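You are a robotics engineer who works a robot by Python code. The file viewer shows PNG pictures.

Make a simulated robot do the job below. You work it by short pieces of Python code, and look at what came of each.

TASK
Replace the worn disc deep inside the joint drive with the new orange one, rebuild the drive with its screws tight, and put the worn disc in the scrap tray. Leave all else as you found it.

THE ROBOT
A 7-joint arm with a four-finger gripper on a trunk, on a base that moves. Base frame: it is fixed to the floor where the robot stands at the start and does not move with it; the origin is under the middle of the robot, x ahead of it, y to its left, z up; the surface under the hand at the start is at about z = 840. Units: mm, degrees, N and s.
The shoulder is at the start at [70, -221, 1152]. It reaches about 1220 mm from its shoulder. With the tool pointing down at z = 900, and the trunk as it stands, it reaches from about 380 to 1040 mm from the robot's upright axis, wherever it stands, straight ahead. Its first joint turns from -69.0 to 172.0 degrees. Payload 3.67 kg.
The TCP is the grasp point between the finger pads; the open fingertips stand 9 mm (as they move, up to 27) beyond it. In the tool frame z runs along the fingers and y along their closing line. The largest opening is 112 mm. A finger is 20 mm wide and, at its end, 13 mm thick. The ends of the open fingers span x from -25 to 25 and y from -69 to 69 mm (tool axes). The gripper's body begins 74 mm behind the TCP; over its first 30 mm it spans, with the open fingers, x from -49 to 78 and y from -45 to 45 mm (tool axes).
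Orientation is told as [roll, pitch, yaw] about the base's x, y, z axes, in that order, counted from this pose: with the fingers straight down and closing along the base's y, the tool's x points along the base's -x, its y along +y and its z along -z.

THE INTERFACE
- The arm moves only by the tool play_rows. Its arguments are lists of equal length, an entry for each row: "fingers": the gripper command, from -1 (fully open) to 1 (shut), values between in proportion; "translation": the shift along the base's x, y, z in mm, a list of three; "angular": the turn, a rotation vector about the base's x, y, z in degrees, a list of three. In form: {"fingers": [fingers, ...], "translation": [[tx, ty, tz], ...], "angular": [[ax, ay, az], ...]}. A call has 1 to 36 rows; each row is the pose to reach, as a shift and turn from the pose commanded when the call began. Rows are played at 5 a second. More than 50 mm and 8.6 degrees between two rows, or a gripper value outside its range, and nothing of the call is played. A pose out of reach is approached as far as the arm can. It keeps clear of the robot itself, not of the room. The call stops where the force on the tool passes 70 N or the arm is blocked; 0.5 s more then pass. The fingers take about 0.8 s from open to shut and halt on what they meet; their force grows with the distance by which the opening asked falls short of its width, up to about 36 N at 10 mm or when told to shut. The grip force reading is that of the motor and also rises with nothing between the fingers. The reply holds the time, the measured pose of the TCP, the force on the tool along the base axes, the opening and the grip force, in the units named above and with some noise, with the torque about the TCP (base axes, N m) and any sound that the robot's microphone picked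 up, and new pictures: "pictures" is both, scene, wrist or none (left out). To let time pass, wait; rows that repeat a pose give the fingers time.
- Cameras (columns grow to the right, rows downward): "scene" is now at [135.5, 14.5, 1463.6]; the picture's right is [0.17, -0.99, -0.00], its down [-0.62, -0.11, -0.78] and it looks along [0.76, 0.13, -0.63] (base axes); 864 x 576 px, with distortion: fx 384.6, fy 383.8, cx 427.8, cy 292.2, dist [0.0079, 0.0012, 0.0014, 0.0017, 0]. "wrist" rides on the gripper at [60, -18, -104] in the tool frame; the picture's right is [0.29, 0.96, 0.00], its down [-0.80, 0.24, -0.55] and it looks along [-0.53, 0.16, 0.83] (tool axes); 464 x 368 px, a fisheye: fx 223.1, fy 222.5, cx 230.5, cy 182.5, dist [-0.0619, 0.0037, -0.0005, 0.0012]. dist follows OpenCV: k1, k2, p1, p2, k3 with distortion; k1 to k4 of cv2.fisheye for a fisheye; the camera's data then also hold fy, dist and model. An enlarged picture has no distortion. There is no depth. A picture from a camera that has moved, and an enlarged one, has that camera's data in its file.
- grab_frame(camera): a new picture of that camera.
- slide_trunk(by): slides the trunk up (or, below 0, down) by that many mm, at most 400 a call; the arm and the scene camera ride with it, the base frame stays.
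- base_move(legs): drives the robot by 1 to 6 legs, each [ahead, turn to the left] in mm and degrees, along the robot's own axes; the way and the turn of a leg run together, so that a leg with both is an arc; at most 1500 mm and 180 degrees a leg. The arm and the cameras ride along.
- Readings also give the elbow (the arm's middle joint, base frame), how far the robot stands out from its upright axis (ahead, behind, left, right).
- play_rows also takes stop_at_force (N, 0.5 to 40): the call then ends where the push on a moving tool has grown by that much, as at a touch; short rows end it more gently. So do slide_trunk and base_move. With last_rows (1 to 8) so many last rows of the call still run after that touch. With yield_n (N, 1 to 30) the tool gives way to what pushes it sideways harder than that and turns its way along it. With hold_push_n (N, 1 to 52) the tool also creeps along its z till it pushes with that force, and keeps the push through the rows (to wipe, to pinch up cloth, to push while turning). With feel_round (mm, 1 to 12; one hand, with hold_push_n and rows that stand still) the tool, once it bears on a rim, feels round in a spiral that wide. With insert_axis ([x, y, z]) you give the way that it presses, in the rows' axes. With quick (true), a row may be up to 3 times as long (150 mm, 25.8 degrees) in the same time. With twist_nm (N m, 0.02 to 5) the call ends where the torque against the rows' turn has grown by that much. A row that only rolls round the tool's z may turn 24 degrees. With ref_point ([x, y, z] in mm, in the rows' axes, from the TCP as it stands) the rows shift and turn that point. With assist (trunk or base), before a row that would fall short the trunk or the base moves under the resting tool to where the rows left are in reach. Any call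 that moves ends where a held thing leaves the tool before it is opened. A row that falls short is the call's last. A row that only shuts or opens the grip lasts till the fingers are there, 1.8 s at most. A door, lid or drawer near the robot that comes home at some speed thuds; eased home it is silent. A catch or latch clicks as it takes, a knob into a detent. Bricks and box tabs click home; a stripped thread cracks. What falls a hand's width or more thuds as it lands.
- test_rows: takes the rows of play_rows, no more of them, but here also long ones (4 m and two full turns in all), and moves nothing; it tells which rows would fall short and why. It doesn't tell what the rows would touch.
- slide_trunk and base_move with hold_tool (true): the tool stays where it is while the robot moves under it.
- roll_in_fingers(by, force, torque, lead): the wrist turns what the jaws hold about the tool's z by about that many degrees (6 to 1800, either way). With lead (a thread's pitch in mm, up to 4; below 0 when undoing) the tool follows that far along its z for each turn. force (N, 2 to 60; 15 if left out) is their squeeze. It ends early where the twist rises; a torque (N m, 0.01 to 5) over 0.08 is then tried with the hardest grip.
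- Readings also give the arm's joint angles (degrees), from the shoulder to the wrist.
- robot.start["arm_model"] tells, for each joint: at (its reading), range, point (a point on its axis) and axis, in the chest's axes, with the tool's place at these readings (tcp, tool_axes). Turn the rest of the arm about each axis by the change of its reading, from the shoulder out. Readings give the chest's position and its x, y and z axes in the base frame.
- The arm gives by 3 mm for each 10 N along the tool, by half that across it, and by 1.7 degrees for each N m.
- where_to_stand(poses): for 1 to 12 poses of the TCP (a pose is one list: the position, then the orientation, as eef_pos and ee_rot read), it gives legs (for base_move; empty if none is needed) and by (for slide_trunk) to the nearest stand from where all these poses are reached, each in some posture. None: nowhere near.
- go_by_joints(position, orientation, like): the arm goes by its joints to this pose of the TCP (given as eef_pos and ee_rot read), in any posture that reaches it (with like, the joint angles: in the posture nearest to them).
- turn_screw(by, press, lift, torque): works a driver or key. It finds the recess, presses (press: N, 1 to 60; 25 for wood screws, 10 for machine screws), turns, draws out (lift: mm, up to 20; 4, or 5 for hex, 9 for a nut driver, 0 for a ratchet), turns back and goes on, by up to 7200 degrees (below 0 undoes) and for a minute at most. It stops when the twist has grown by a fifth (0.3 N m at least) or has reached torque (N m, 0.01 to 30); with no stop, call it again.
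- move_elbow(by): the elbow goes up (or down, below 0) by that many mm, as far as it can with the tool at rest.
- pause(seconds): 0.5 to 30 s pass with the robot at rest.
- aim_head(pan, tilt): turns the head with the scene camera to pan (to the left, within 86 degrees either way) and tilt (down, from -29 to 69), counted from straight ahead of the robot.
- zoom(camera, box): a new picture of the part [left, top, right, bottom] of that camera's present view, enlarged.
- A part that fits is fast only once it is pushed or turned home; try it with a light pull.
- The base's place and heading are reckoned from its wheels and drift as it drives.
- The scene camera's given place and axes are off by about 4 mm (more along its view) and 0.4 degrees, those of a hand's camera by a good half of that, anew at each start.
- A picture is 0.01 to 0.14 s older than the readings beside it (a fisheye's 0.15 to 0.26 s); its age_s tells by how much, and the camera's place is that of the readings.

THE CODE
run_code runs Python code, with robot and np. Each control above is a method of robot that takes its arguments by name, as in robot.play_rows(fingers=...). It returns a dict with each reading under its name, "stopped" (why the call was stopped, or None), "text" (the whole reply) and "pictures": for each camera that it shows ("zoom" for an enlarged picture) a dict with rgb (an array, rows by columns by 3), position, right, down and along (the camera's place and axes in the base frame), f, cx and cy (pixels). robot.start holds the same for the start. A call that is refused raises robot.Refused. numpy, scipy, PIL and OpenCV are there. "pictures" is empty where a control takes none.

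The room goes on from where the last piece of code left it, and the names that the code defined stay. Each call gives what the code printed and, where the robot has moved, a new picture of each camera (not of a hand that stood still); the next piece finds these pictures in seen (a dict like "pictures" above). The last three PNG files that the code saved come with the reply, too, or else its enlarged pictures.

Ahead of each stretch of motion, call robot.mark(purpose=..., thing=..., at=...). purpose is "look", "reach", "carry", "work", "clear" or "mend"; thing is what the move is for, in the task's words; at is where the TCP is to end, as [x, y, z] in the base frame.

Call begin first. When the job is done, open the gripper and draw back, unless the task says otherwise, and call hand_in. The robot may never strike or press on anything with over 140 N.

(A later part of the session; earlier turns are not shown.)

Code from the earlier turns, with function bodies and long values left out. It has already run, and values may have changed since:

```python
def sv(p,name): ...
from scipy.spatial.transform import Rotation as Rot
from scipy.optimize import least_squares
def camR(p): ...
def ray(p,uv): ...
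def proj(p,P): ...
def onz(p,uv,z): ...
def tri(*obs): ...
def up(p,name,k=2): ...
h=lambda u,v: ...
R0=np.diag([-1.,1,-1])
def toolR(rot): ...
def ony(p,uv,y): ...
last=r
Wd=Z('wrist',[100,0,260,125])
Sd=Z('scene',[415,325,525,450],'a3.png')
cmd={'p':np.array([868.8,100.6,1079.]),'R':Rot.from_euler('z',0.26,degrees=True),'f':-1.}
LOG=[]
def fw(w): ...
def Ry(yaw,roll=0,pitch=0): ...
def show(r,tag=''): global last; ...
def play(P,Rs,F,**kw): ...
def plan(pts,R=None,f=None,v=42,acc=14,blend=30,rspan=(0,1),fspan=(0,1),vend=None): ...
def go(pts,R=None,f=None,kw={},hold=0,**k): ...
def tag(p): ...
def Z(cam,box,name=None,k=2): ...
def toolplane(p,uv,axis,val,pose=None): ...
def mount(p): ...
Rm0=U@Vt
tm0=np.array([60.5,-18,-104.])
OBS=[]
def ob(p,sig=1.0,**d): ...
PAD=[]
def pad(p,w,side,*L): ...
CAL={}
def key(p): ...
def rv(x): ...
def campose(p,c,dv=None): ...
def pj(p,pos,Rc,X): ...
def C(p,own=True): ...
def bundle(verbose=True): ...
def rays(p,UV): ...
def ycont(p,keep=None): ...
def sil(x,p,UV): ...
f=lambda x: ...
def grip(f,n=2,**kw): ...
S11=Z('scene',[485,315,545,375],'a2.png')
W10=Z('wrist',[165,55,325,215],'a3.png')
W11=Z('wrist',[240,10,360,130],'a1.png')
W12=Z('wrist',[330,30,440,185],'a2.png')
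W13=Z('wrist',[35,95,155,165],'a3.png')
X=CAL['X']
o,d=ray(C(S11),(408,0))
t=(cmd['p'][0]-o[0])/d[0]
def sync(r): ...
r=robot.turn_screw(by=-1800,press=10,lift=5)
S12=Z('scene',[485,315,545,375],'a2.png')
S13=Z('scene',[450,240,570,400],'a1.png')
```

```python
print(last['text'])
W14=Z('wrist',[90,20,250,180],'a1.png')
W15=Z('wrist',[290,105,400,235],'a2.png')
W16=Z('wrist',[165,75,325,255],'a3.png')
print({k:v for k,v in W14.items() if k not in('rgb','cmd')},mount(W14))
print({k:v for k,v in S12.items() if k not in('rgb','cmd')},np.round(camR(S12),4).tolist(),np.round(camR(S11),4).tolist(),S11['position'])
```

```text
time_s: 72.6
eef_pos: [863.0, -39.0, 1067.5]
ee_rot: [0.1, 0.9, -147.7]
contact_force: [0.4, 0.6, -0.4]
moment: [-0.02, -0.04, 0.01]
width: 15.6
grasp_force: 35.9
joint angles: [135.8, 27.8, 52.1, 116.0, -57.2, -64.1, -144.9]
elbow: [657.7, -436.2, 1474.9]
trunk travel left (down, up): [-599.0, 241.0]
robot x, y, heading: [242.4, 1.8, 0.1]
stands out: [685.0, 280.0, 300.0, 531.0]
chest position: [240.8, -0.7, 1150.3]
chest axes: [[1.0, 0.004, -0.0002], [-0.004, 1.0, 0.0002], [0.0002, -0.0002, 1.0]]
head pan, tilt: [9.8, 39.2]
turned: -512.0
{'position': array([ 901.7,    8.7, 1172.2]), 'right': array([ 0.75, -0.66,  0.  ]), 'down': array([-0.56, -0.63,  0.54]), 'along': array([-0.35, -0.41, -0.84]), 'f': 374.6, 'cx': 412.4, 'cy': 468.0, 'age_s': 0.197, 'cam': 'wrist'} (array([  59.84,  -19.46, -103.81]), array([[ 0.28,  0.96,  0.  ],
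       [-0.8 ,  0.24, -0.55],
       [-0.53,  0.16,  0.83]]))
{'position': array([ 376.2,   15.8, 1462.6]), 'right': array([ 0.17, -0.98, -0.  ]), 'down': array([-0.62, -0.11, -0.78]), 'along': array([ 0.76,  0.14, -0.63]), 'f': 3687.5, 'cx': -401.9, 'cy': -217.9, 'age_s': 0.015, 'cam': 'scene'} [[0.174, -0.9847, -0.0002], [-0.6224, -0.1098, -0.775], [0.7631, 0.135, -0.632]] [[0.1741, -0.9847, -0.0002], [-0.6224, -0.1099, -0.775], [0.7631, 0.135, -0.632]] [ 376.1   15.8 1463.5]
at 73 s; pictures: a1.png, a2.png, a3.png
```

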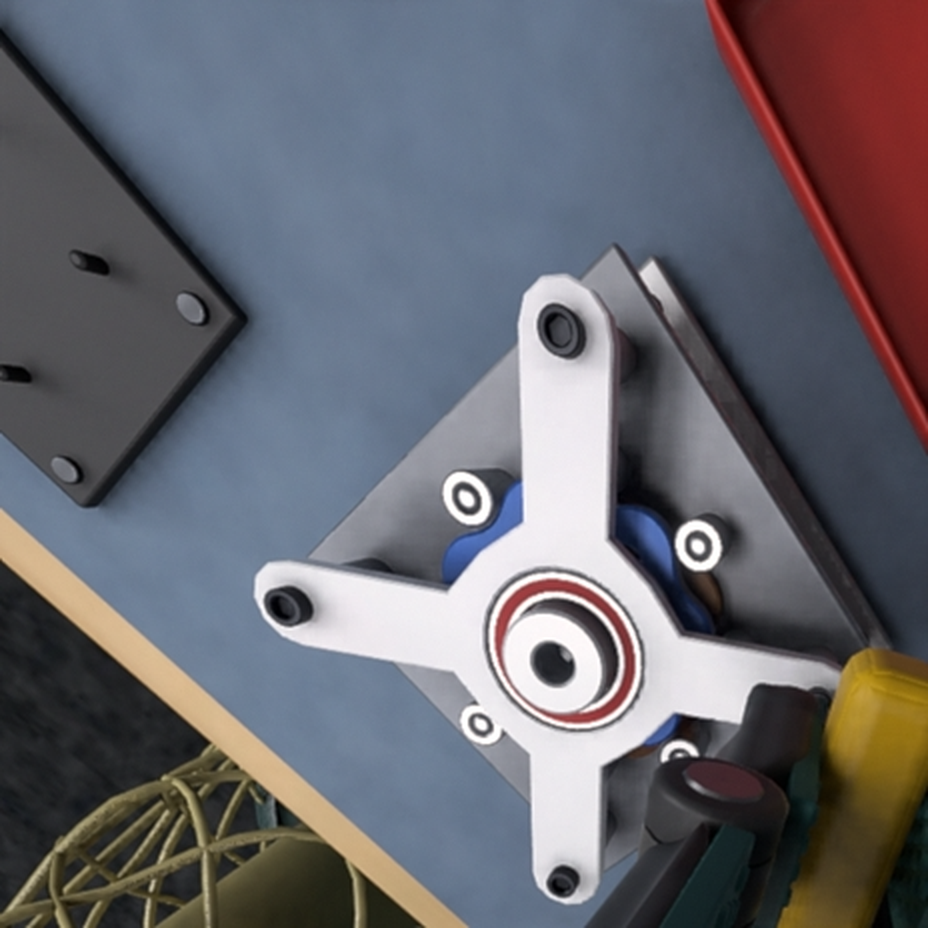

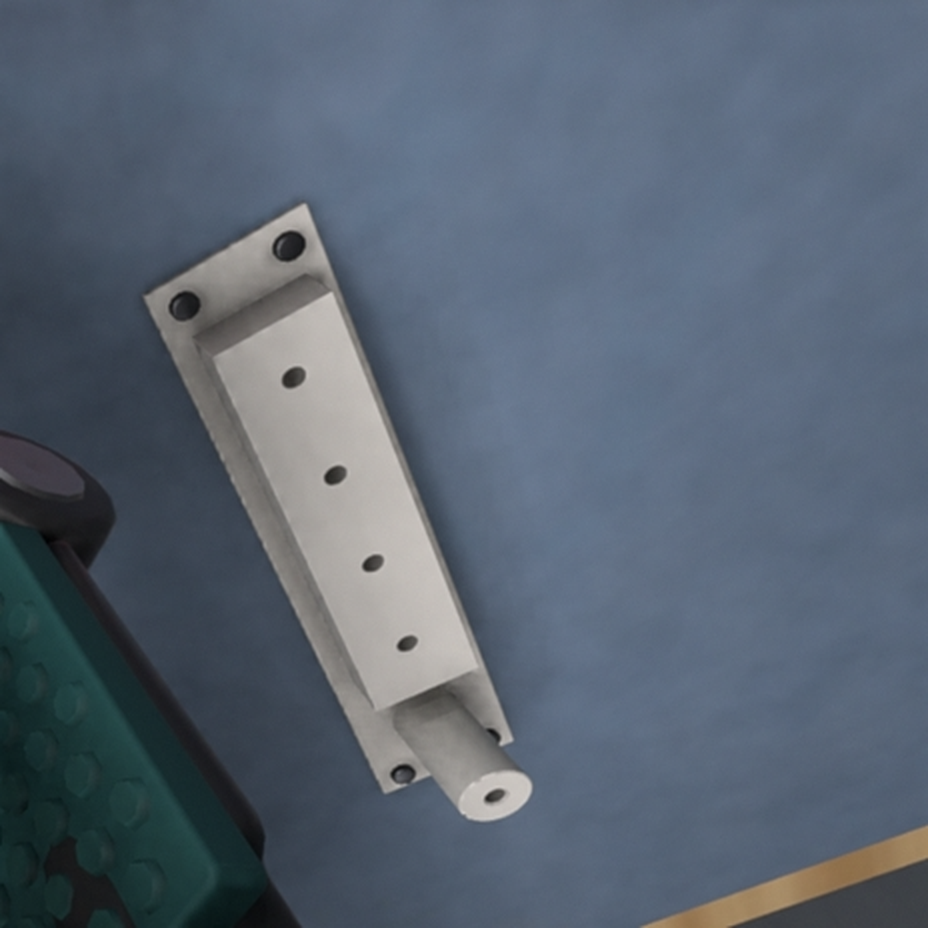

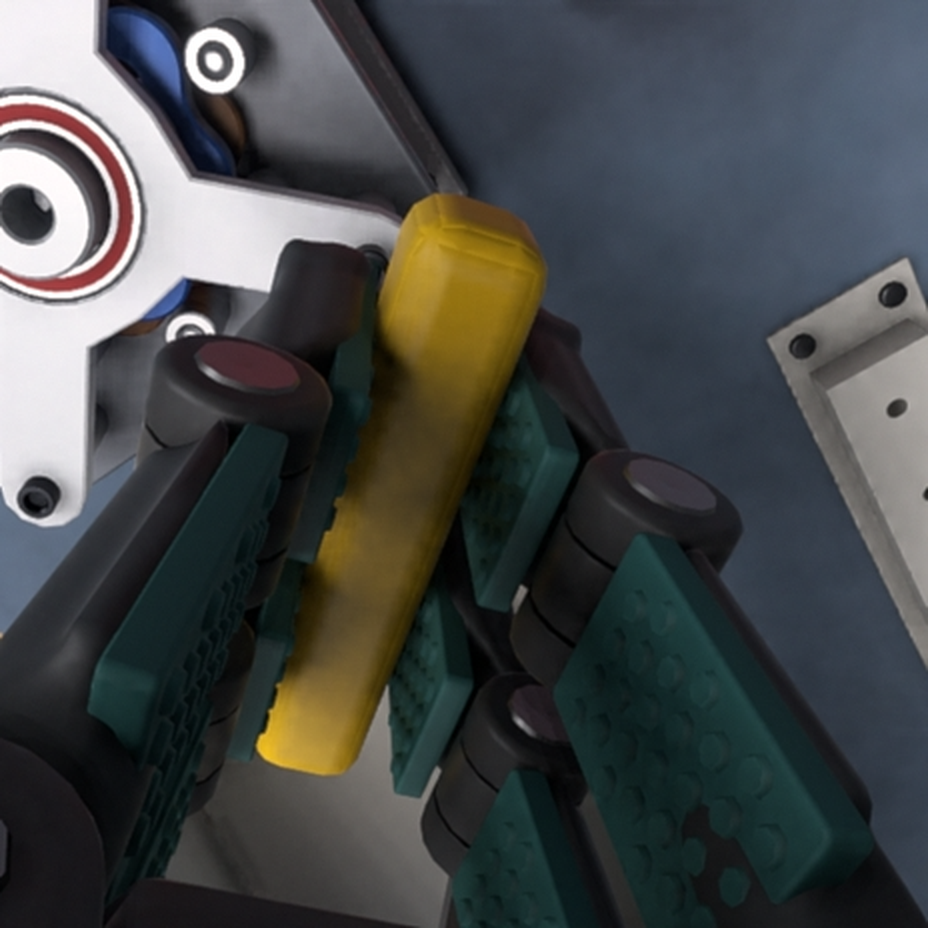

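```python
ob(W14,sFL=(560,327),sNL=(284,606),sNR=(562,884),hub=(552,663),rL=(467,498),rF=(699,545),rN=(481,724),kFR=(191,308),kNR=(65,469),pF4=(77,259))
ob(W15,h1=(407,643),h2=(373,563),h3=(335,475),h4=(293,377),hb2=(184,306),hb1=(402,774),hb3=(288,246),tube=(495,796))
ob(W13,tube=(215,468),hb3=(858,620))
VS={key(W14):np.array([1.0,1,1,.25,.25,.25])}
def campose(p,c,dv=None):
    if p['cam']=='wrist':
        P0,R=p['cmd'];Rt=R.as_matrix()@R0
        if dv is not None: P0=P0+dv[:3];Rt=rv(dv[3:])@Rt
        pos=P0+Rt@(tm0+c['w'][:3]);Rc=rv(c['w'][3:])@Rm0@Rt.T
    else:
        pos=np.array(p['position'])+c['s'][:3];Rc=rv(c['s'][3:])@camR(p)
    if p.get('st',1)==0:
        Q=rv([0,0,c['o'][2]]);pos=Q@pos+[c['o'][0],c['o'][1],0];Rc=Rc@Q.T
    return pos,Rc
def bundle(verbose=True):
    names=sorted({o[1] for o in OBS if sum(1 for q in OBS if q[1]==o[1])>1})
    O=[o for o in OBS if o[1] in names]
    views=sorted({key(o[0]) for o in O if o[0]['cam']=='wrist'}|{key(o[0]) for o in PAD})
    ws=sorted({o[3] for o in PAD})
    X0=[CAL['X'][n] if n in CAL['X'] and n!='hb3' else tri(*[(o[0],o[2]) for o in O if o[1]==n])[0] for n in names]
    K={id(o[0]):key(o[0]) for o in O+PAD}
    def un(x):
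        c={'w':x[:6],'s':x[6:12],'o':x[12:15],'pad':x[15:18]};i=18
        c['tip']=dict(zip(ws,x[i:i+len(ws)]));i+=len(ws)
        c['v']={k:x[i+6*j:i+6*j+6] for j,k in enumerate(views)};i+=6*len(views)
        c['X']={n:x[i+3*j:i+3*j+3] for j,n in enumerate(names)}
        return c
    def res(x):
        c=un(x);R=[];cache={}
        def cp(p):
            if id(p) not in cache: cache[id(p)]=campose(p,c,c['v'].get(K[id(p)]))
            return cache[id(p)]
        for p,n,uv,s in O: R+=list((pj(p,*cp(p),c['X'][n])-uv)/s)
        for p,k,side,w,uv in PAD:
            P0,Rr=p['cmd'];dv=c['v'][K[id(p)]];Rt=rv(dv[3:])@Rr.as_matrix()@R0
            X=P0+dv[:3]+Rt@np.array([np.sign(k)*c['pad'][abs(k)-1],side*(w/2+c['pad'][2]),c['tip'][w]])
            if p.get('st',1)==0: X=rv([0,0,c['o'][2]])@X+[c['o'][0],c['o'][1],0]
            R+=list((pj(p,*cp(p),X)-uv)/1.5)
        R+=list(c['w']/[1.5,1.5,2,.25,.25,.25])+list(c['s']/[4,4,4,.4,.4,.4])+list(c['o']/[5,5,.5])+list((c['pad']-[24.5,5.3,0.5])/0.7)+[(c['tip'][112]-9)/0.7]
        for k in views: R+=list(c['v'][k]/VS.get(k,[.5,.5,.5,.1,.1,.1]))
        return np.array(R)
    x0=np.r_[CAL['w'],CAL['s'],CAL['o'],CAL['pad'],[CAL['tip'].get(w,26) for w in ws],np.ravel([CAL['v'].get(k,np.zeros(6)) for k in views]),np.ravel(X0)]
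    s=least_squares(res,x0,loss='soft_l1',f_scale=2,max_nfev=40)
    CAL.update(un(s.x));r=res(s.x)
    if verbose:
        print('rms',np.sqrt(np.mean(r[:2*len(O)]**2)),np.sqrt(np.mean(r[2*len(O):2*len(O)+2*len(PAD)]**2)))
        for k in('w','s','o','pad','tip'):print(k,CAL[k])
        for k in views:print(np.array(k[:3]),CAL['v'][k])
        for i,o in enumerate(O):
            if np.hypot(*r[2*i:2*i+2])>3:print('bad',o[1],o[0]['cam'],r[2*i:2*i+2])
bundle();X=CAL['X']
for k in ('sFR','sFL','sNL','sNR','hub','tube','foot','rN'):print(k,X[k])
dv=CAL['v'][key(W14)];Rt=rv(dv[3:])@cmd['R'].as_matrix()@R0
print('tcp',cmd['p']+dv[:3],'axis point',cmd['p']+dv[:3]+Rt@[0,0,109.5])
print('screw',[onz(C(S12),(357,314),z) for z in (954,955,956)],onz(C(S11),(355,321),953.8))
print('tip',[onz(C(S12),(362,303),z) for z in (956,957,958,959)])
```

```text
rms 0.624499848395601 1.29143321348642
w [ 1.26 -1.42 -0.69 -0.09 -0.12  0.21]
s [-4.12  0.15  1.45 -0.15  0.18 -0.16]
o [-1.66  1.37 -0.  ]
pad [25.12  5.5   1.43]
tip {36: np.float64(26.053848063461462), 60: np.float64(24.8526476923267), 112: np.float64(9.114161764310142)}
[ 629.   97. 1079.] [-0.39  0.23 -0.36  0.04  0.04  0.09]
[ 858.8  -38.6 1082. ] [ 0.47 -0.24  1.29 -0.22  0.   -0.14]
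[ 863.   -39.  1067.5] [-3.22 -1.73 -0.35  0.06 -0.11 -0.  ]
[ 868.8  100.6 1079. ] [ 0.47  0.12 -0.31  0.05 -0.05  0.06]
[ 925. -368. 1065.] [-0.32  0.25  0.38  0.06  0.06  0.07]
[ 929. -385. 1002.] [ 0.32  0.14 -0.23  0.02 -0.06 -0.05]
[ 929.4 -387.   955. ] [-0.01 -0.16 -0.22 -0.01  0.01 -0.05]
bad sFR wrist [2.11 3.46]
sFR [859.14 -38.63 952.96]
sFL [871.15  64.9  952.12]
sNL [767.76  76.46 952.52]
sNR [756.15 -27.   952.62]
hub [813.41  19.04 958.79]
tube [ 929.71 -387.93  888.4 ]
foot [ 821.53 -108.18  842.54]
rN [767.85  24.14 927.36]
tcp [ 859.78  -40.73 1067.15] axis point [861.55 -39.87 957.67]
screw [array([859.92, -38.75, 954.  ]), array([858.96, -38.64, 955.  ]), array([858.01, -38.54, 956.  ])] [859.04 -38.51 953.8 ]
tip [array([860.96, -39.4 , 956.  ]), array([860. , -39.3, 957. ]), array([859.03, -39.19, 958.  ]), array([858.07, -39.08, 959.  ])]
at 73 s; pictures: none, as the robot has not moved
```

```python
cmd['p']=np.array([862.0,-38.8,1067.5])
robot.mark(purpose='work',thing='far right screw',at=[863.1,-37.4,1061])
r=go([[863.1,-37.4,1066],[863.1,-37.4,1061]],R=Ry(-147.7),v=3,acc=2,rspan=(0,0.4),hold=2,blend=1)
S12=Z('scene',[495,335,525,362],'a2.png')
```

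```text
t 73.9 cmd [ 863.1  -37.4 1061. ] [   0.     0.  -147.7] err [-0.1  0.  -0.7] rot [-0.1, -0.3, -147.7] F [1.1, 1.3, -1.7] M [-0.01, -0.08, -0.01] w 15.6 g 35.7 q [139.5, 23.8, 46.3, 115.5, -52.0, -59.9, -148.9]  
   | mean force: [0.16, 0.01, -0.4]
   | joints allow a turn about the tool's z of: [210.0, -30.0]
at 74 s; pictures: scene, wrist, a2.png
```

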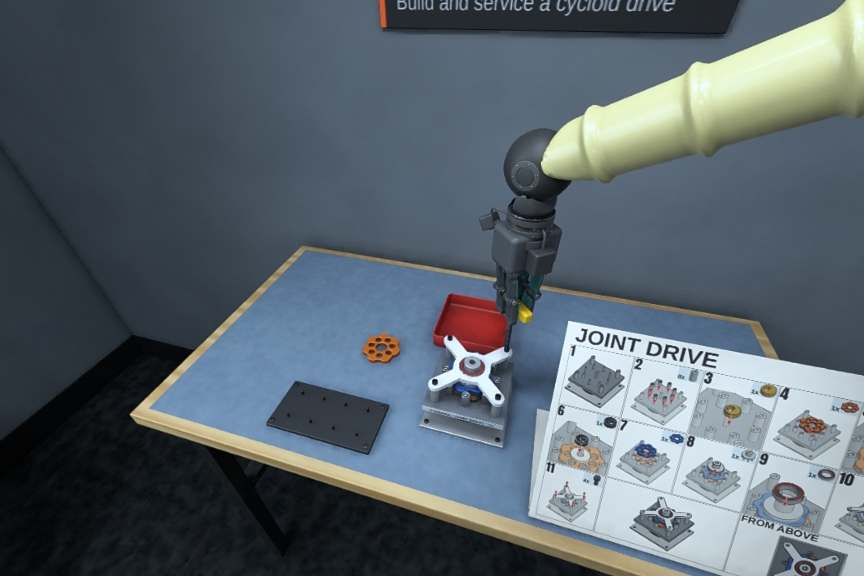

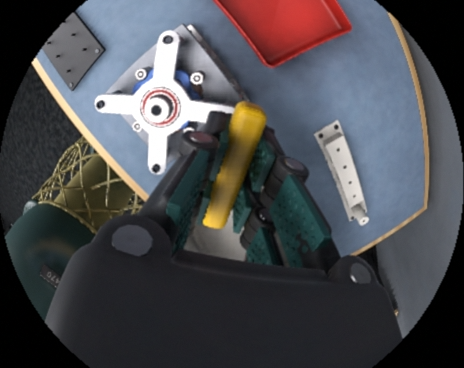

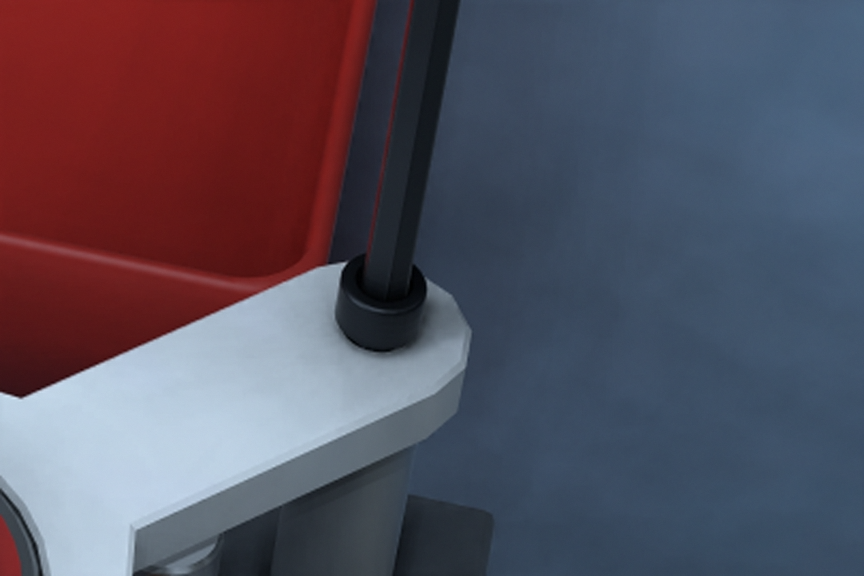

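```python
def yaw(): 
    return cmd['R'].as_euler('xyz',degrees=True)[2]
def rollrows(p,y0,y1,step=22.5):
    n=int(np.ceil(abs(y1-y0)/step-1e-6))
    return [np.array(p,float)]*n,[Ry(y0+(y1-y0)*(i+1)/n) for i in range(n)]
p=np.array([863.1,-37.4,1059.5])
P,Rs=rollrows(p,-147.7,-57.7)
P=[p]+P+[p]*2;Rs=[Ry(-147.7)]+Rs+[Rs[-1]]*2
r=play(P,Rs,[1]*len(P))
S12=Z('scene',[495,335,525,362],'a2.png')
```

```text
t 78.3 cmd [ 863.1  -37.4 1059.5] [  0.    0.  -57.7] err [-2.5  1.8  2.1] rot [0.5, -0.2, -105.1] F [2.0, -1.0, -2.5] M [-0.03, -0.2, -0.04] w 15.6 g 36.1 q [90.2, 35.4, 105.5, 115.9, -83.4, -104.0, -173.3]  
   | out of reach, approached as far as the arm can: row 4 (row 4: joint 6, 7 at its end (1 is at the shoulder); short by 1.0 mm and 25.0 degrees)
   | joints allow a turn about the tool's z of: [340.0, 0.0]
   | the forearm leant on something, up to 44 N
   | hardest press of base, trunk or arm so far: 42 N
at 78 s; hardest press of base, trunk or arm so far: 42 N; pictures: scene, wrist, a2.png
```

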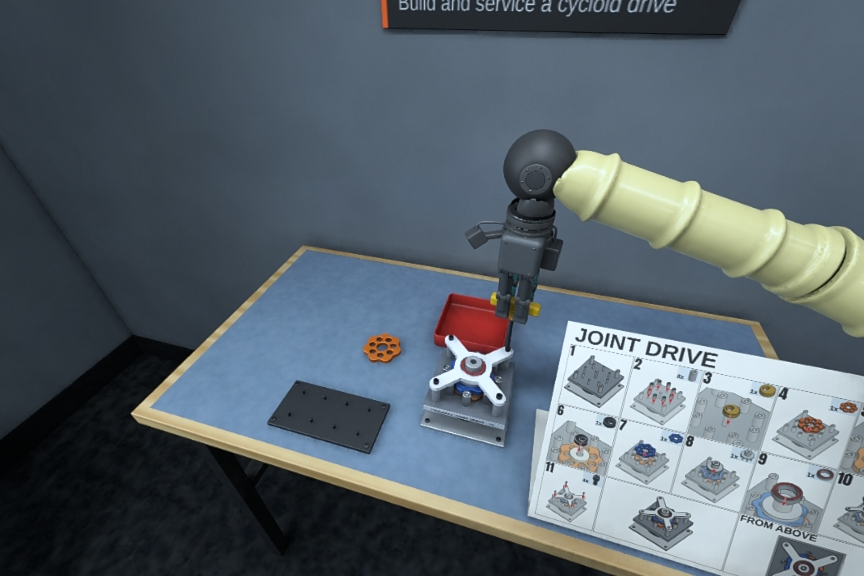

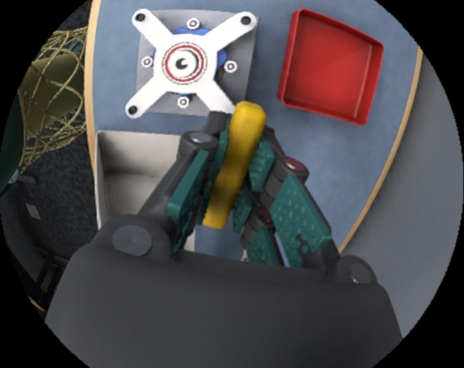

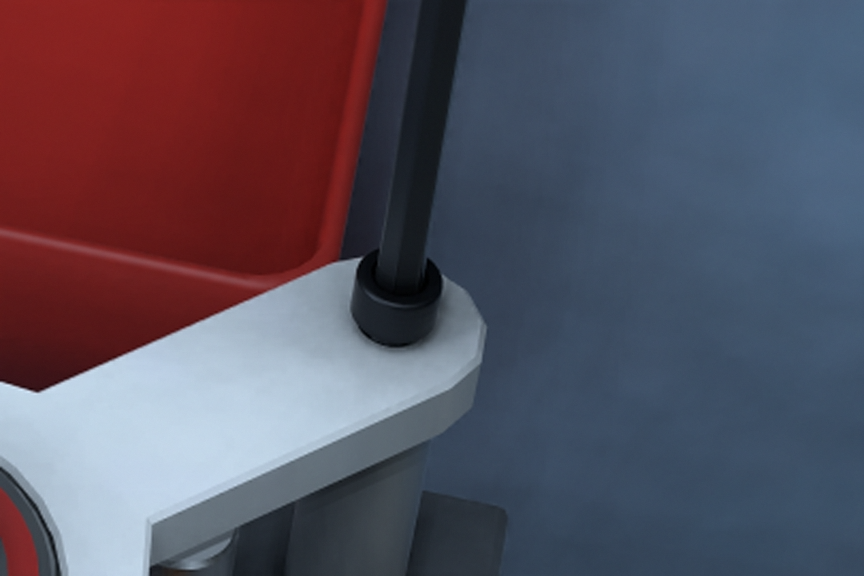

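```python
print(last['text'])
sync(last)
AM=robot.start['arm_model']
def fk(q,chest=np.array([240.7,1.3,1151.3]),cy=0.25):
    T=np.eye(4);pts=[]
    for i in range(7):
        a=np.array(AM['axis'][i]);a=a/np.linalg.norm(a);p=np.array(AM['point'][i])
        pts.append(T[:3,:3]@p+T[:3,3])
        Rr=Rot.from_rotvec(a*np.radians(q[i]-AM['at'][i])).as_matrix()
        Ti=np.eye(4);Ti[:3,:3]=Rr;Ti[:3,3]=p-Rr@p;T=T@Ti
    Q=rv([0,0,cy])
    return Q@(T[:3,:3]@AM['tcp']+T[:3,3])+chest,Q@T[:3,:3]@np.array(AM['tool_axes']).T,np.array(pts)@Q.T+chest
for L in LOG: 
    p,R,pts=fk(L[5]);print(L[0],p-L[0],np.array(L[2])-L[0],Rot.from_matrix(R@R0).as_euler('xyz',degrees=True),pts[3])
print(pts)
for n in (2,4,6):
    t=robot.test_rows(fingers=[1]*(n+1),translation=[[0,0,8]]*(n+1),angular=[[0,0,-22.5*i] for i in range(n+1)]);print(t['text'])
S14=Z('scene',[700,220,864,400],'a1.png')
```

```text
time_s: 78.3
eef_pos: [860.6, -35.6, 1061.6]
ee_rot: [0.5, -0.2, -105.1]
contact_force: [2.0, -1.0, -2.5]
moment: [-0.03, -0.2, -0.04]
width: 15.6
grasp_force: 36.1
joint angles: [90.2, 35.4, 105.5, 115.9, -83.4, -104.0, -173.3]
elbow: [759.1, -489.1, 1161.4]
out of reach, approached as far as the arm can: row 4 (row 4: joint 6, 7 at its end (1 is at the shoulder); short by 1.0 mm and 25.0 degrees)
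joints allow a turn about the tool's z of: [340.0, 0.0]
the forearm leant on something, up to 44 N
trunk travel left (down, up): [-599.0, 241.0]
robot x, y, heading: [242.4, 1.8, 0.1]
stands out: [668.0, 280.0, 300.0, 578.0]
chest position: [237.9, 3.1, 1150.3]
chest axes: [[1.0, 0.0042, 0.0015], [-0.0042, 1.0, -0.0014], [-0.0015, 0.0014, 1.0]]
head pan, tilt: [9.8, 39.2]
hardest press of base, trunk or arm so far: 42 N
[ 925. -368. 1065.] [-0.14  1.38 -0.11] [ 0.4  0.8 -0.5] [ 0.2  -0.18 -6.47] [ 539.29 -436.29 1567.31]
[ 929. -385. 1002.] [0.56 2.07 0.65] [ 0.6  0.1 -0.5] [ 0.16  0.07 -6.06] [ 573.17 -445.86 1541.47]
[ 929.4 -387.   955. ] [0.5  1.46 0.19] [ 0.9 -0.3 -0.1] [ 0.17  0.23 -6.6 ] [ 601.13 -442.93 1522.96]
[ 929.4 -387.   955. ] [-0.21  1.36 -0.46] [-0.3  0.5 -0.6] [-0.27  0.12 -6.61] [ 601.95 -439.76 1524.21]
[ 858.8  -38.6 1082. ] [ 0.52  2.18 -0.41] [0.  2.2 0.6] [-0.12  0.11 -6.62] [ 548.68 -229.16 1615.56]
[ 858.6  -39.  1068.5] [ 0.66  1.52 -0.41] [-0.1 -0.1  1.4] [-0.12  0.16 -6.58] [ 556.04 -225.73 1611.78]
[ 863.   -39.  1067.5] [-0.9   1.49  0.13] [0. 0. 0.] [   0.04    0.88 -147.77] [ 658.57 -435.2  1475.24]
[ 863.1  -37.4 1061. ] [-0.22  1.02 -0.15] [-0.1  0.  -0.7] [   0.02   -0.2  -147.7 ] [ 647.39 -403.91 1504.98]
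[ 863.1  -37.4 1059.5] [-0.95  1.12  1.9 ] [-2.5  1.8  2.1] [   0.51   -0.   -105.18] [ 756.93 -490.28 1162.81]
[[ 311.09 -134.39 1151.4 ]
 [ 311.46 -219.69 1151.4 ]
 [ 438.98 -309.53 1151.89]
 [ 756.93 -490.28 1162.81]
 [ 814.26 -349.14 1204.22]
 [ 860.27  -35.71 1282.89]
 [ 860.72  -35.86 1227.9 ]]
every row is in reach
every row is in reach
every row is in reach
at 78 s; hardest press of base, trunk or arm so far: 42 N; pictures: scene, wrist, a1.png
```

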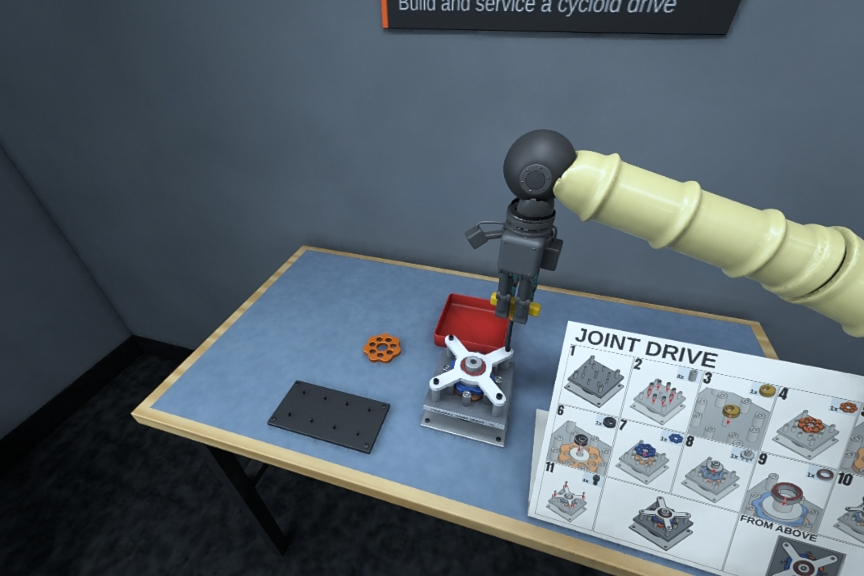

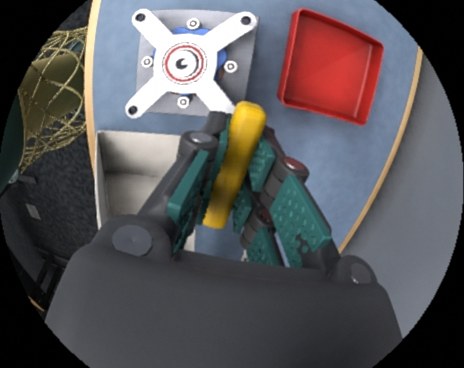

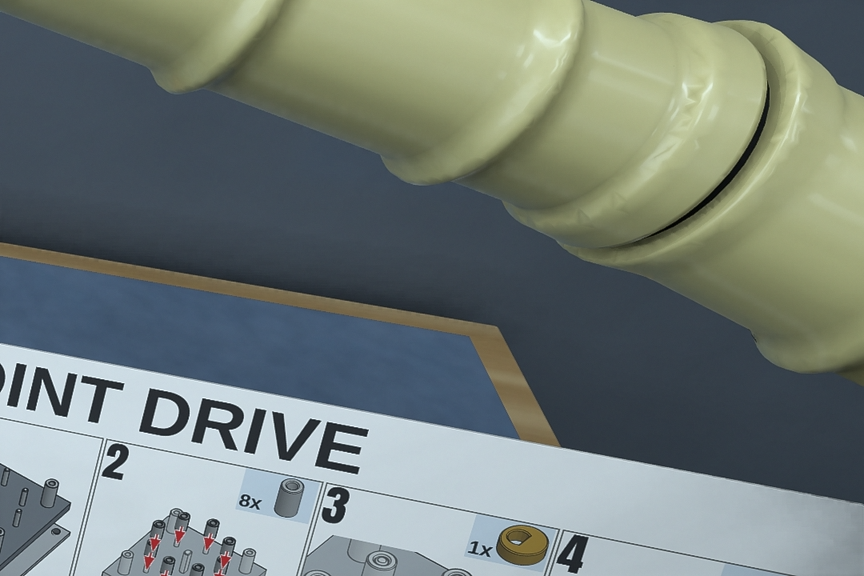

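```python
robot.mark(purpose='mend',thing='forearm off the sheet',at=[862,-37.4,1070])
cmd['p']=np.array([862.0,-37.0,1061.3]);cmd['R']=Ry(-105.1,0.4,-0.1)
p=np.array([862.0,-37.0,1070.])
P,Rs=rollrows(p,-105.1,-195.1)
r=play([p]+P,[Ry(-105.1)]+Rs,[1]*(len(P)+1));print(r['elbow'])
if r['elbow'][2]<1560:
    r=robot.move_elbow(by=float(1600-r['elbow'][2]));show(r);print(r['elbow'])
```

```text
t 80.1 cmd [ 862.  -37. 1070.] [  0.    0.  164.9] err [-0.8  0.1 -2.2] rot [-0.5, -0.1, 164.8] F [0.3, -0.7, -0.2] M [0.01, 0.04, -0.01] w 15.6 g 35.5 q [91.8, 35.6, 104.8, 115.6, -81.7, -103.2, -83.3]  
   | joints allow a turn about the tool's z of: [250.0, -90.0]
   | the forearm leant on something, up to 37 N
   | hardest press of base, trunk or arm so far: 42 N
[754.1, -494.2, 1173.1]
Traceback (most recent call last):
  File "code32", line 8, in <module>
    r=robot.move_elbow(by=float(1600-r['elbow'][2]));show(r);print(r['elbow'])
Refused: 426.9000000000001 is not a number from -400 to 400
at 80 s; hardest press of base, trunk or arm so far: 42 N; pictures: scene, wrist
```

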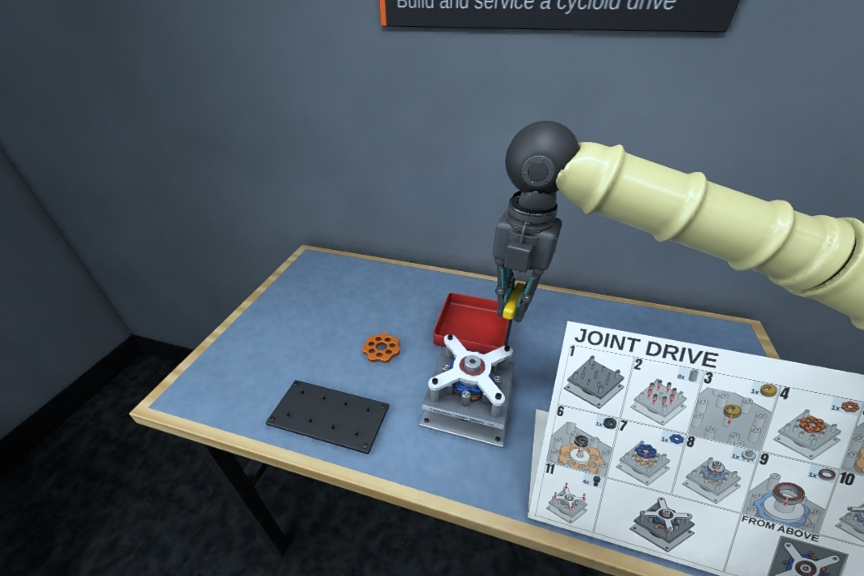

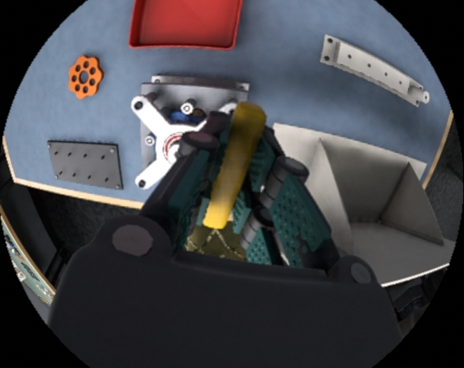

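```python
r=robot.move_elbow(by=400);show(r);print(r['elbow'],r['chest position'])
S12=Z('scene',[495,335,525,362],'a2.png')
Sd2=Z('scene',[415,325,525,450],'a1.png')
print(Sd2['position'],np.round(camR(Sd2),4).tolist(),np.round(camR(Sd),4).tolist())
```

```text
t 83.7 cmd [ 862.  -37. 1070.] [  0.    0.  164.9] err [-1.2  0.3 -1.6] rot [-0.5, -0.1, 164.8] F [0.1, 0.6, -0.4] M [0.0, 0.01, 0.0] w 15.6 g 35.8 q [148.7, 14.9, 35.0, 115.6, -37.5, -50.8, -113.1]  
   | hardest press of base, trunk or arm so far: 42 N
[600.4, -331.9, 1564.7] [241.5, -0.5, 1149.4]
[ 376.4   14.9 1461.6] [[0.174, -0.9848, -0.0009], [-0.6225, -0.1093, -0.7749], [0.763, 0.1353, -0.6321]] [[0.1743, -0.9847, 0.0], [-0.6217, -0.11, -0.7755], [0.7636, 0.1351, -0.6314]]
at 84 s; hardest press of base, trunk or arm so far: 42 N; pictures: scene, wrist, a2.png, a1.png
```

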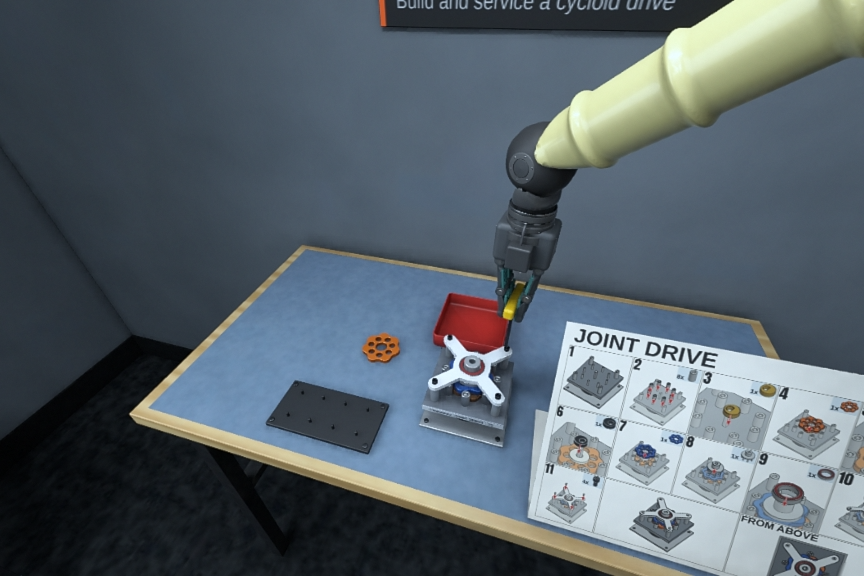

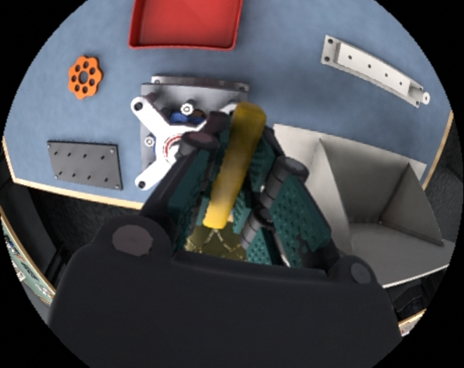

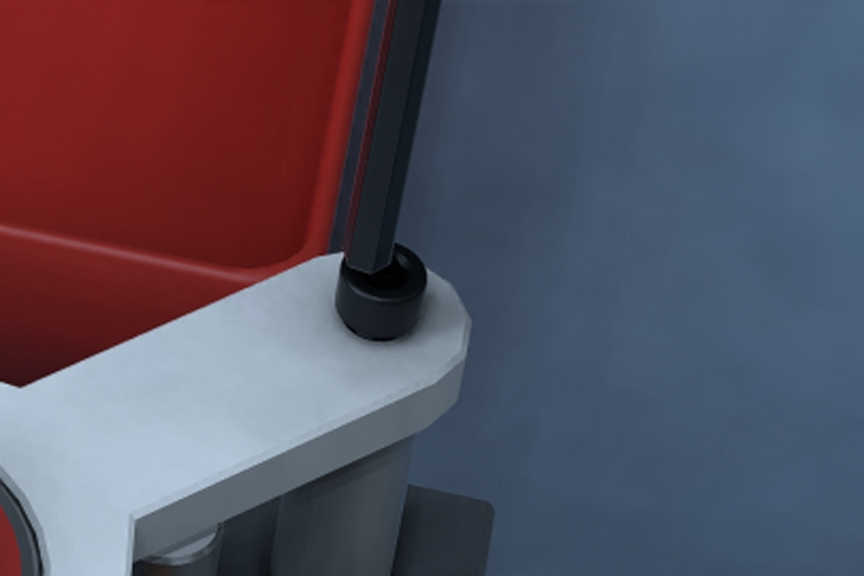

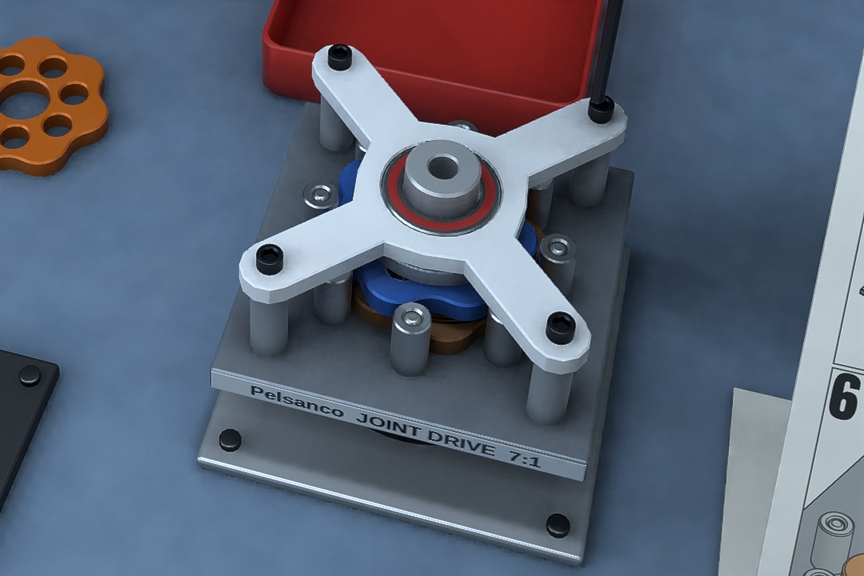

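```python
cmd['p']=np.array([861.0,-36.8,1068.2]);cmd['R']=Ry(164.85,-0.45,-0.1)
W17=Z('wrist',[120,65,260,205],'a1.png')
W18=Z('wrist',[310,20,440,130],'a2.png')
W19=Z('wrist',[35,45,135,200],'a3.png')
print(mount(W17))
```

```text
(array([  59.79,  -16.55, -104.98]), array([[ 0.29,  0.96, -0.  ],
       [-0.8 ,  0.24, -0.55],
       [-0.53,  0.16,  0.83]]))
at 84 s; hardest press of base, trunk or arm so far: 42 N; pictures: a1.png, a2.png, a3.png
```

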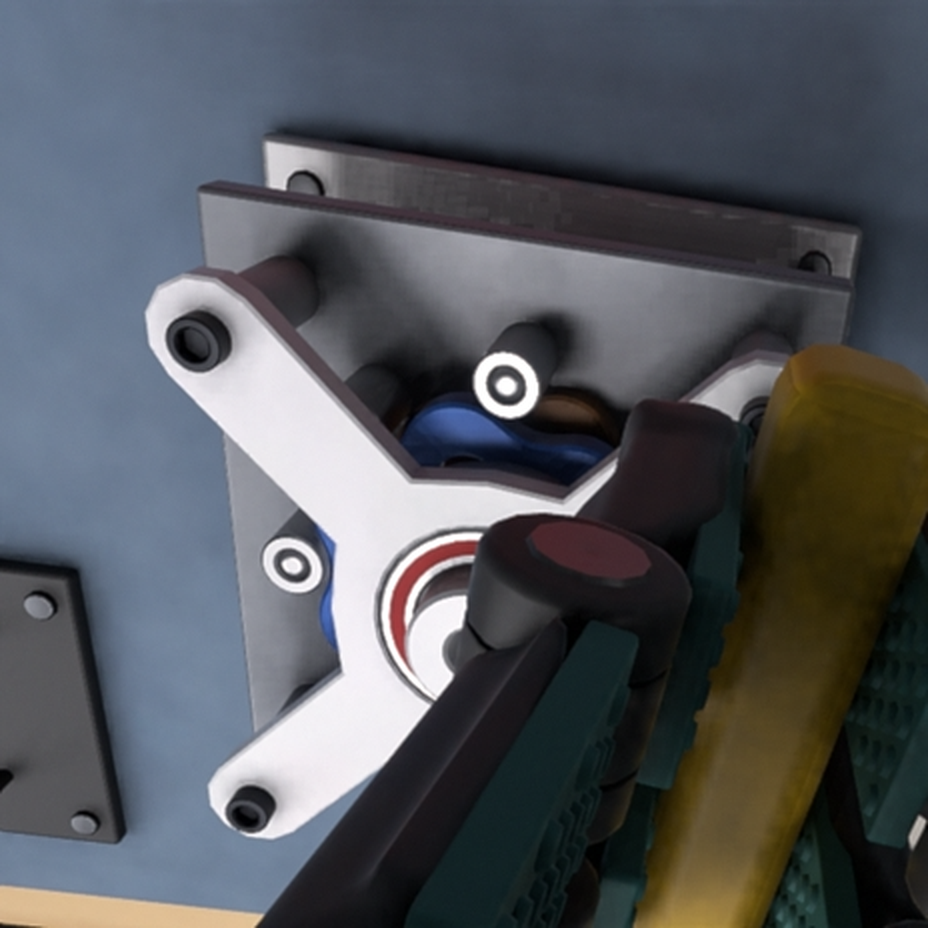

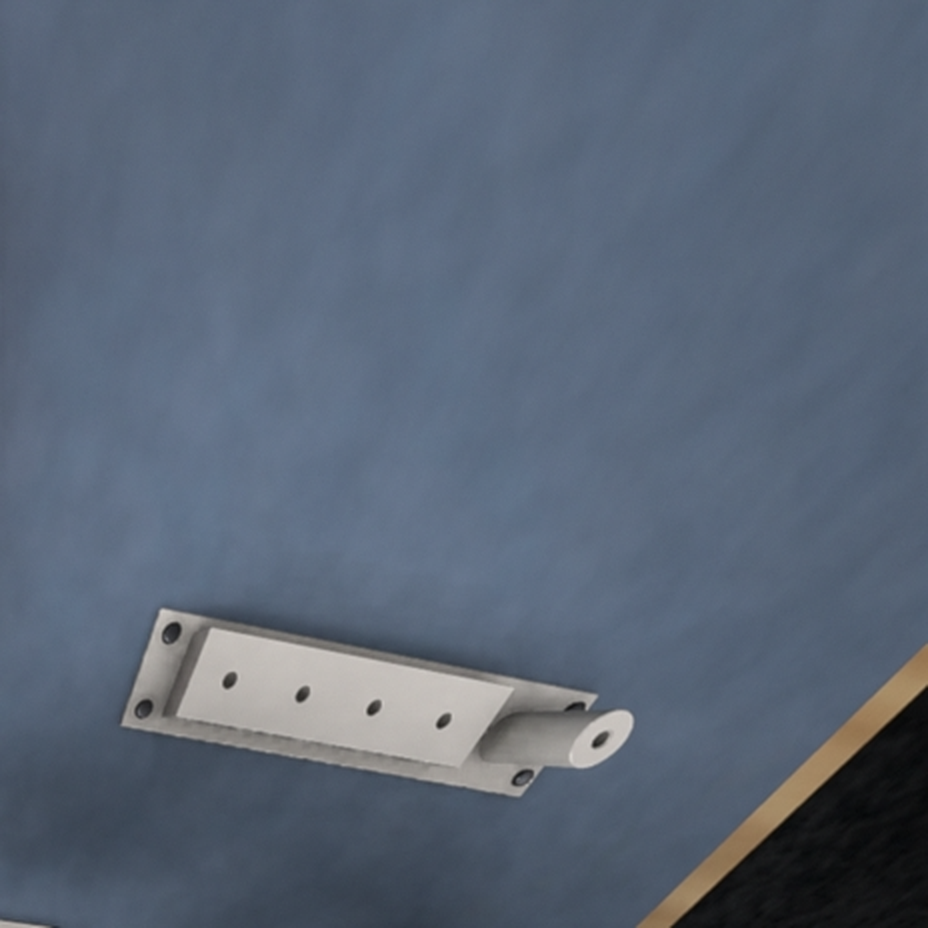

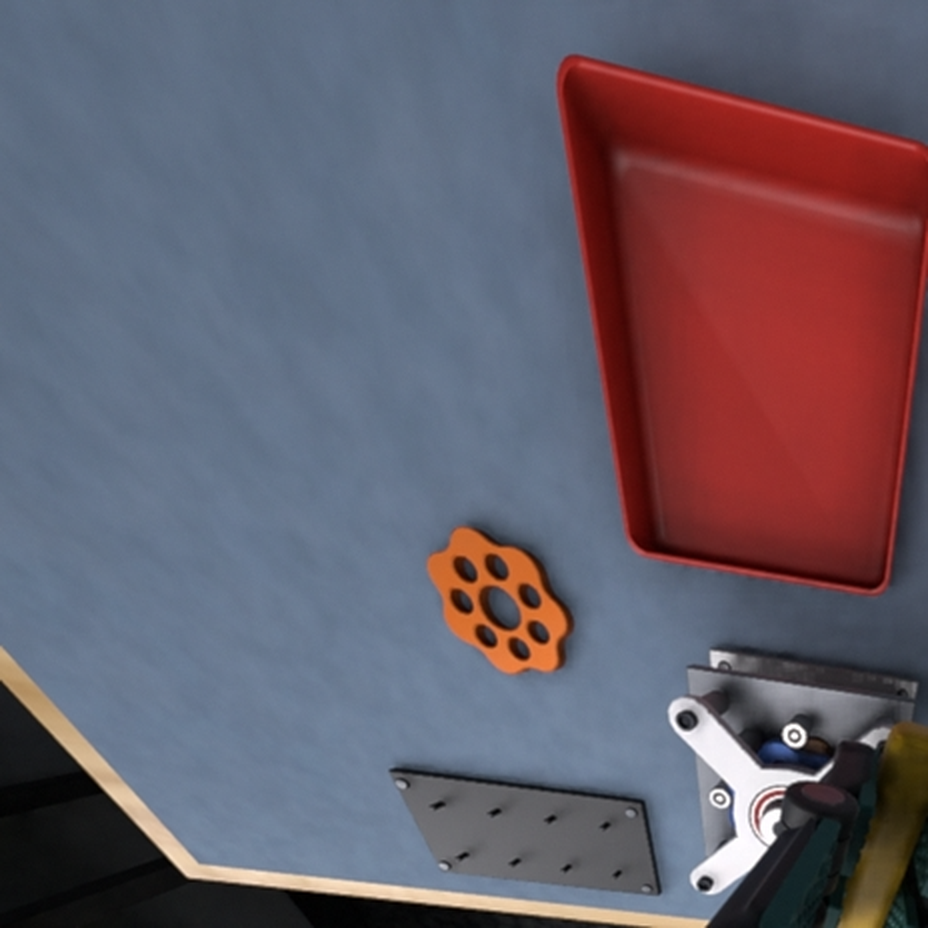

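```python
ob(W17,sFL=(194,343),sNL=(247,811),rF=(506,385),rL=(292,564),kFR=(39,605),kNR=(85,823))
ob(W18,h4=(230,680),h3=(303,694),h2=(374,707),h1=(444,720),tube=(601,739),hb3=(171,632),hb2=(143,708),hb1=(523,778))
ob(W19,disc=(500,608))
OBS[:]=[o for o in OBS if not(o[1]=='sFR' and o[0] is W10)]
VS[key(W17)]=np.array([.7,.7,.7,.15,.15,.15])
CAL['pad']=np.r_[CAL['pad'],0,0]
def bundle(verbose=True):
    names=sorted({o[1] for o in OBS if sum(1 for q in OBS if q[1]==o[1])>1})
    O=[o for o in OBS if o[1] in names]
    views=sorted({key(o[0]) for o in O if o[0]['cam']=='wrist'}|{key(o[0]) for o in PAD})
    ws=sorted({o[3] for o in PAD})
    X0=[CAL['X'][n] if n in CAL['X'] else tri(*[(o[0],o[2]) for o in O if o[1]==n])[0] for n in names]
    K={id(o[0]):key(o[0]) for o in O+PAD}
    def un(x):
        c={'w':x[:6],'s':x[6:12],'o':x[12:15],'pad':x[15:20]};i=20
        c['tip']=dict(zip(ws,x[i:i+len(ws)]));i+=len(ws)
        c['v']={k:x[i+6*j:i+6*j+6] for j,k in enumerate(views)};i+=6*len(views)
        c['X']={n:x[i+3*j:i+3*j+3] for j,n in enumerate(names)}
        return c
    def res(x):
        c=un(x);R=[];cache={}
        def cp(p):
            if id(p) not in cache: cache[id(p)]=campose(p,c,c['v'].get(K[id(p)]))
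            return cache[id(p)]
        for p,n,uv,s in O: R+=list((pj(p,*cp(p),c['X'][n])-uv)/s)
        for p,k,side,w,uv in PAD:
            P0,Rr=p['cmd'];dv=c['v'][K[id(p)]];Rt=rv(dv[3:])@Rr.as_matrix()@R0
            X=P0+dv[:3]+Rt@np.array([c['pad'][3]+np.sign(k)*c['pad'][abs(k)-1],c['pad'][4]+side*(w/2+c['pad'][2]),c['tip'][w]])
            if p.get('st',1)==0: X=rv([0,0,c['o'][2]])@X+[c['o'][0],c['o'][1],0]
            R+=list((pj(p,*cp(p),X)-uv)/1.5)
        R+=list(c['w']/[2,2,2,.25,.25,.25])+list(c['s']/[4,4,4,.4,.4,.4])+list(c['o']/[5,5,.5])+list((c['pad']-[24.5,5.3,0.5,0,0])/[.7,.7,.7,2,2])+[(c['tip'][112]-9)/0.7]
        for k in views: R+=list(c['v'][k]/VS.get(k,[.5,.5,.5,.1,.1,.1]))
        return np.array(R)
    x0=np.r_[CAL['w'],CAL['s'],CAL['o'],CAL['pad'],[CAL['tip'].get(w,26) for w in ws],np.ravel([CAL['v'].get(k,np.zeros(6)) for k in views]),np.ravel(X0)]
    s=least_squares(res,x0,loss='soft_l1',f_scale=2,max_nfev=40)
    CAL.update(un(s.x));r=res(s.x)
    if verbose:
        print('rms',np.sqrt(np.mean(r[:2*len(O)]**2)),np.sqrt(np.mean(r[2*len(O):2*len(O)+2*len(PAD)]**2)))
        for k in('w','s','o','pad','tip'):print(k,CAL[k])
        for k in views:print(np.array(k[:3]),CAL['v'][k])
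        for i,o in enumerate(O):
            if np.hypot(*r[2*i:2*i+2])>3:print('bad',o[1],o[0]['cam'],r[2*i:2*i+2])
bundle();X=CAL['X']
for k in ('sFR','sFL','sNL','sNR','hub','tube','foot','rN','disc'):print(k,X[k])
def tpose(p):
    dv=CAL['v'].get(key(p),np.zeros(6));return p['cmd'][0]+dv[:3],rv(dv[3:])@p['cmd'][1].as_matrix()@R0
S13c=dict(S13)
TIP=[(W10,S11,(364,254),(355,321),953.0),(W17,S12,(368,258),(383,268),954.2)]
def ftip(x):
    R=[]
    for w,s,uv,suv,zs in TIP:
        P0,Rt=tpose(w);c=C(s)
        sp=np.r_[X['sFR'][:2],zs]
        R+=list((proj(c,P0+Rt@x)[0]-proj(c,sp)[0])-(np.array(uv)-suv))
    return R
s=least_squares(ftip,[0,0,110.]);print(s.x,s.fun)
```

```text
rms 0.5624776227085766 1.1939826538928893
w [-0.31 -1.23 -1.65 -0.12 -0.2   0.19]
s [-3.29 -1.13  2.18 -0.19  0.3  -0.2 ]
o [-1.89 -0.01  0.07]
pad [25.36  5.56  1.93 -2.15  0.57]
tip {36: np.float64(26.651965703714396), 60: np.float64(25.3538065578857), 112: np.float64(9.252358039586465)}
[ 629.   97. 1079.] [-0.44  0.23 -0.39  0.07  0.01  0.07]
[ 858.8  -38.6 1082. ] [ 0.28 -0.4   0.88 -0.2  -0.02 -0.14]
[ 861.   -36.8 1068.2] [ 0.47  0.14  0.67 -0.02 -0.04  0.  ]
[ 863.   -39.  1067.5] [-1.04 -0.59 -0.71  0.18 -0.09 -0.01]
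[ 868.8  100.6 1079. ] [ 0.39  0.   -0.47  0.04 -0.03  0.07]
[ 925. -368. 1065.] [-0.35  0.21  0.46  0.06  0.07  0.08]
[ 929. -385. 1002.] [ 0.31  0.16 -0.17  0.   -0.03 -0.04]
[ 929.4 -387.   955. ] [-0.14 -0.13 -0.3  -0.01  0.02 -0.05]
sFR [860.71 -38.16 953.5 ]
sFL [872.35  65.17 952.85]
sNL [769.04  76.7  953.01]
sNR [757.42 -26.84 953.14]
hub [814.68  19.27 959.36]
tube [ 931.16 -387.56  888.44]
foot [ 822.8  -107.78  843.1 ]
rN [769.08  24.39 927.92]
disc [915.67 216.58 852.1 ]
[ -1.76   1.18 112.25] [4.27 0.3  2.53 0.75]
at 84 s; hardest press of base, trunk or arm so far: 42 N; pictures: none, as the robot has not moved
```

```python
cmd['p']=np.array([861.4,-36.7,1068.7])
TIPO=np.array([-2.0,1.0,112.0])
cmd['yaw']=164.85
def tcp_for(tip,y,off=None):
    off=TIPO if off is None else off
    return np.array(tip,float)-Ry(y).as_matrix()@R0@off
def testrows(P,Rs,F):
    tr=[[float(v) for v in (p-cmd['p'])] for p in P]
    an=[[float(v) for v in np.degrees((R*cmd['R'].inv()).as_rotvec())] for R in Rs]
    return robot.test_rows(fingers=[float(f) for f in F],translation=tr,angular=an)['text']
def seq(xy,L):
    # L: list of (tip z, yaw)
    return [tcp_for([xy[0],xy[1],z],y) for z,y in L],[Ry(y) for z,y in L],[1]*len(L)
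def sweep(z0,z1,y0,y1,step=22):
    n=int(np.ceil(abs(y1-y0)/step-1e-6))
    return [(z0+(z1-z0)*(i+1)/n,y0+(y1-y0)*(i+1)/n) for i in range(n)]
SC={k:X['s'+k].copy() for k in ('FR','FL','NL','NR')}
top=954.6
L=[(top+3,164.85)]+sweep(top+3,top+3,164.85,-50)+[(top+2,-50),(top,-50),(top-3,-50),(top-3,-50),(top-3,-50)]
L2=L+sweep(top-3,top-3,-50,180)
print(testrows(*seq(SC['FR'],L2)))
```

```text
would fall short: row 10, 11, 12, 13, 14, 15, 16, 17, 18 (row 10: joint 6, 7 at its end (1 is at the shoulder); short by 0.0 mm and 77.0 degrees; another posture of the arm reaches the last pose; with assist the robot looks for a place from which the rows are in reach)
at 84 s; hardest press of base, trunk or arm so far: 42 N; pictures: scene, wrist
```

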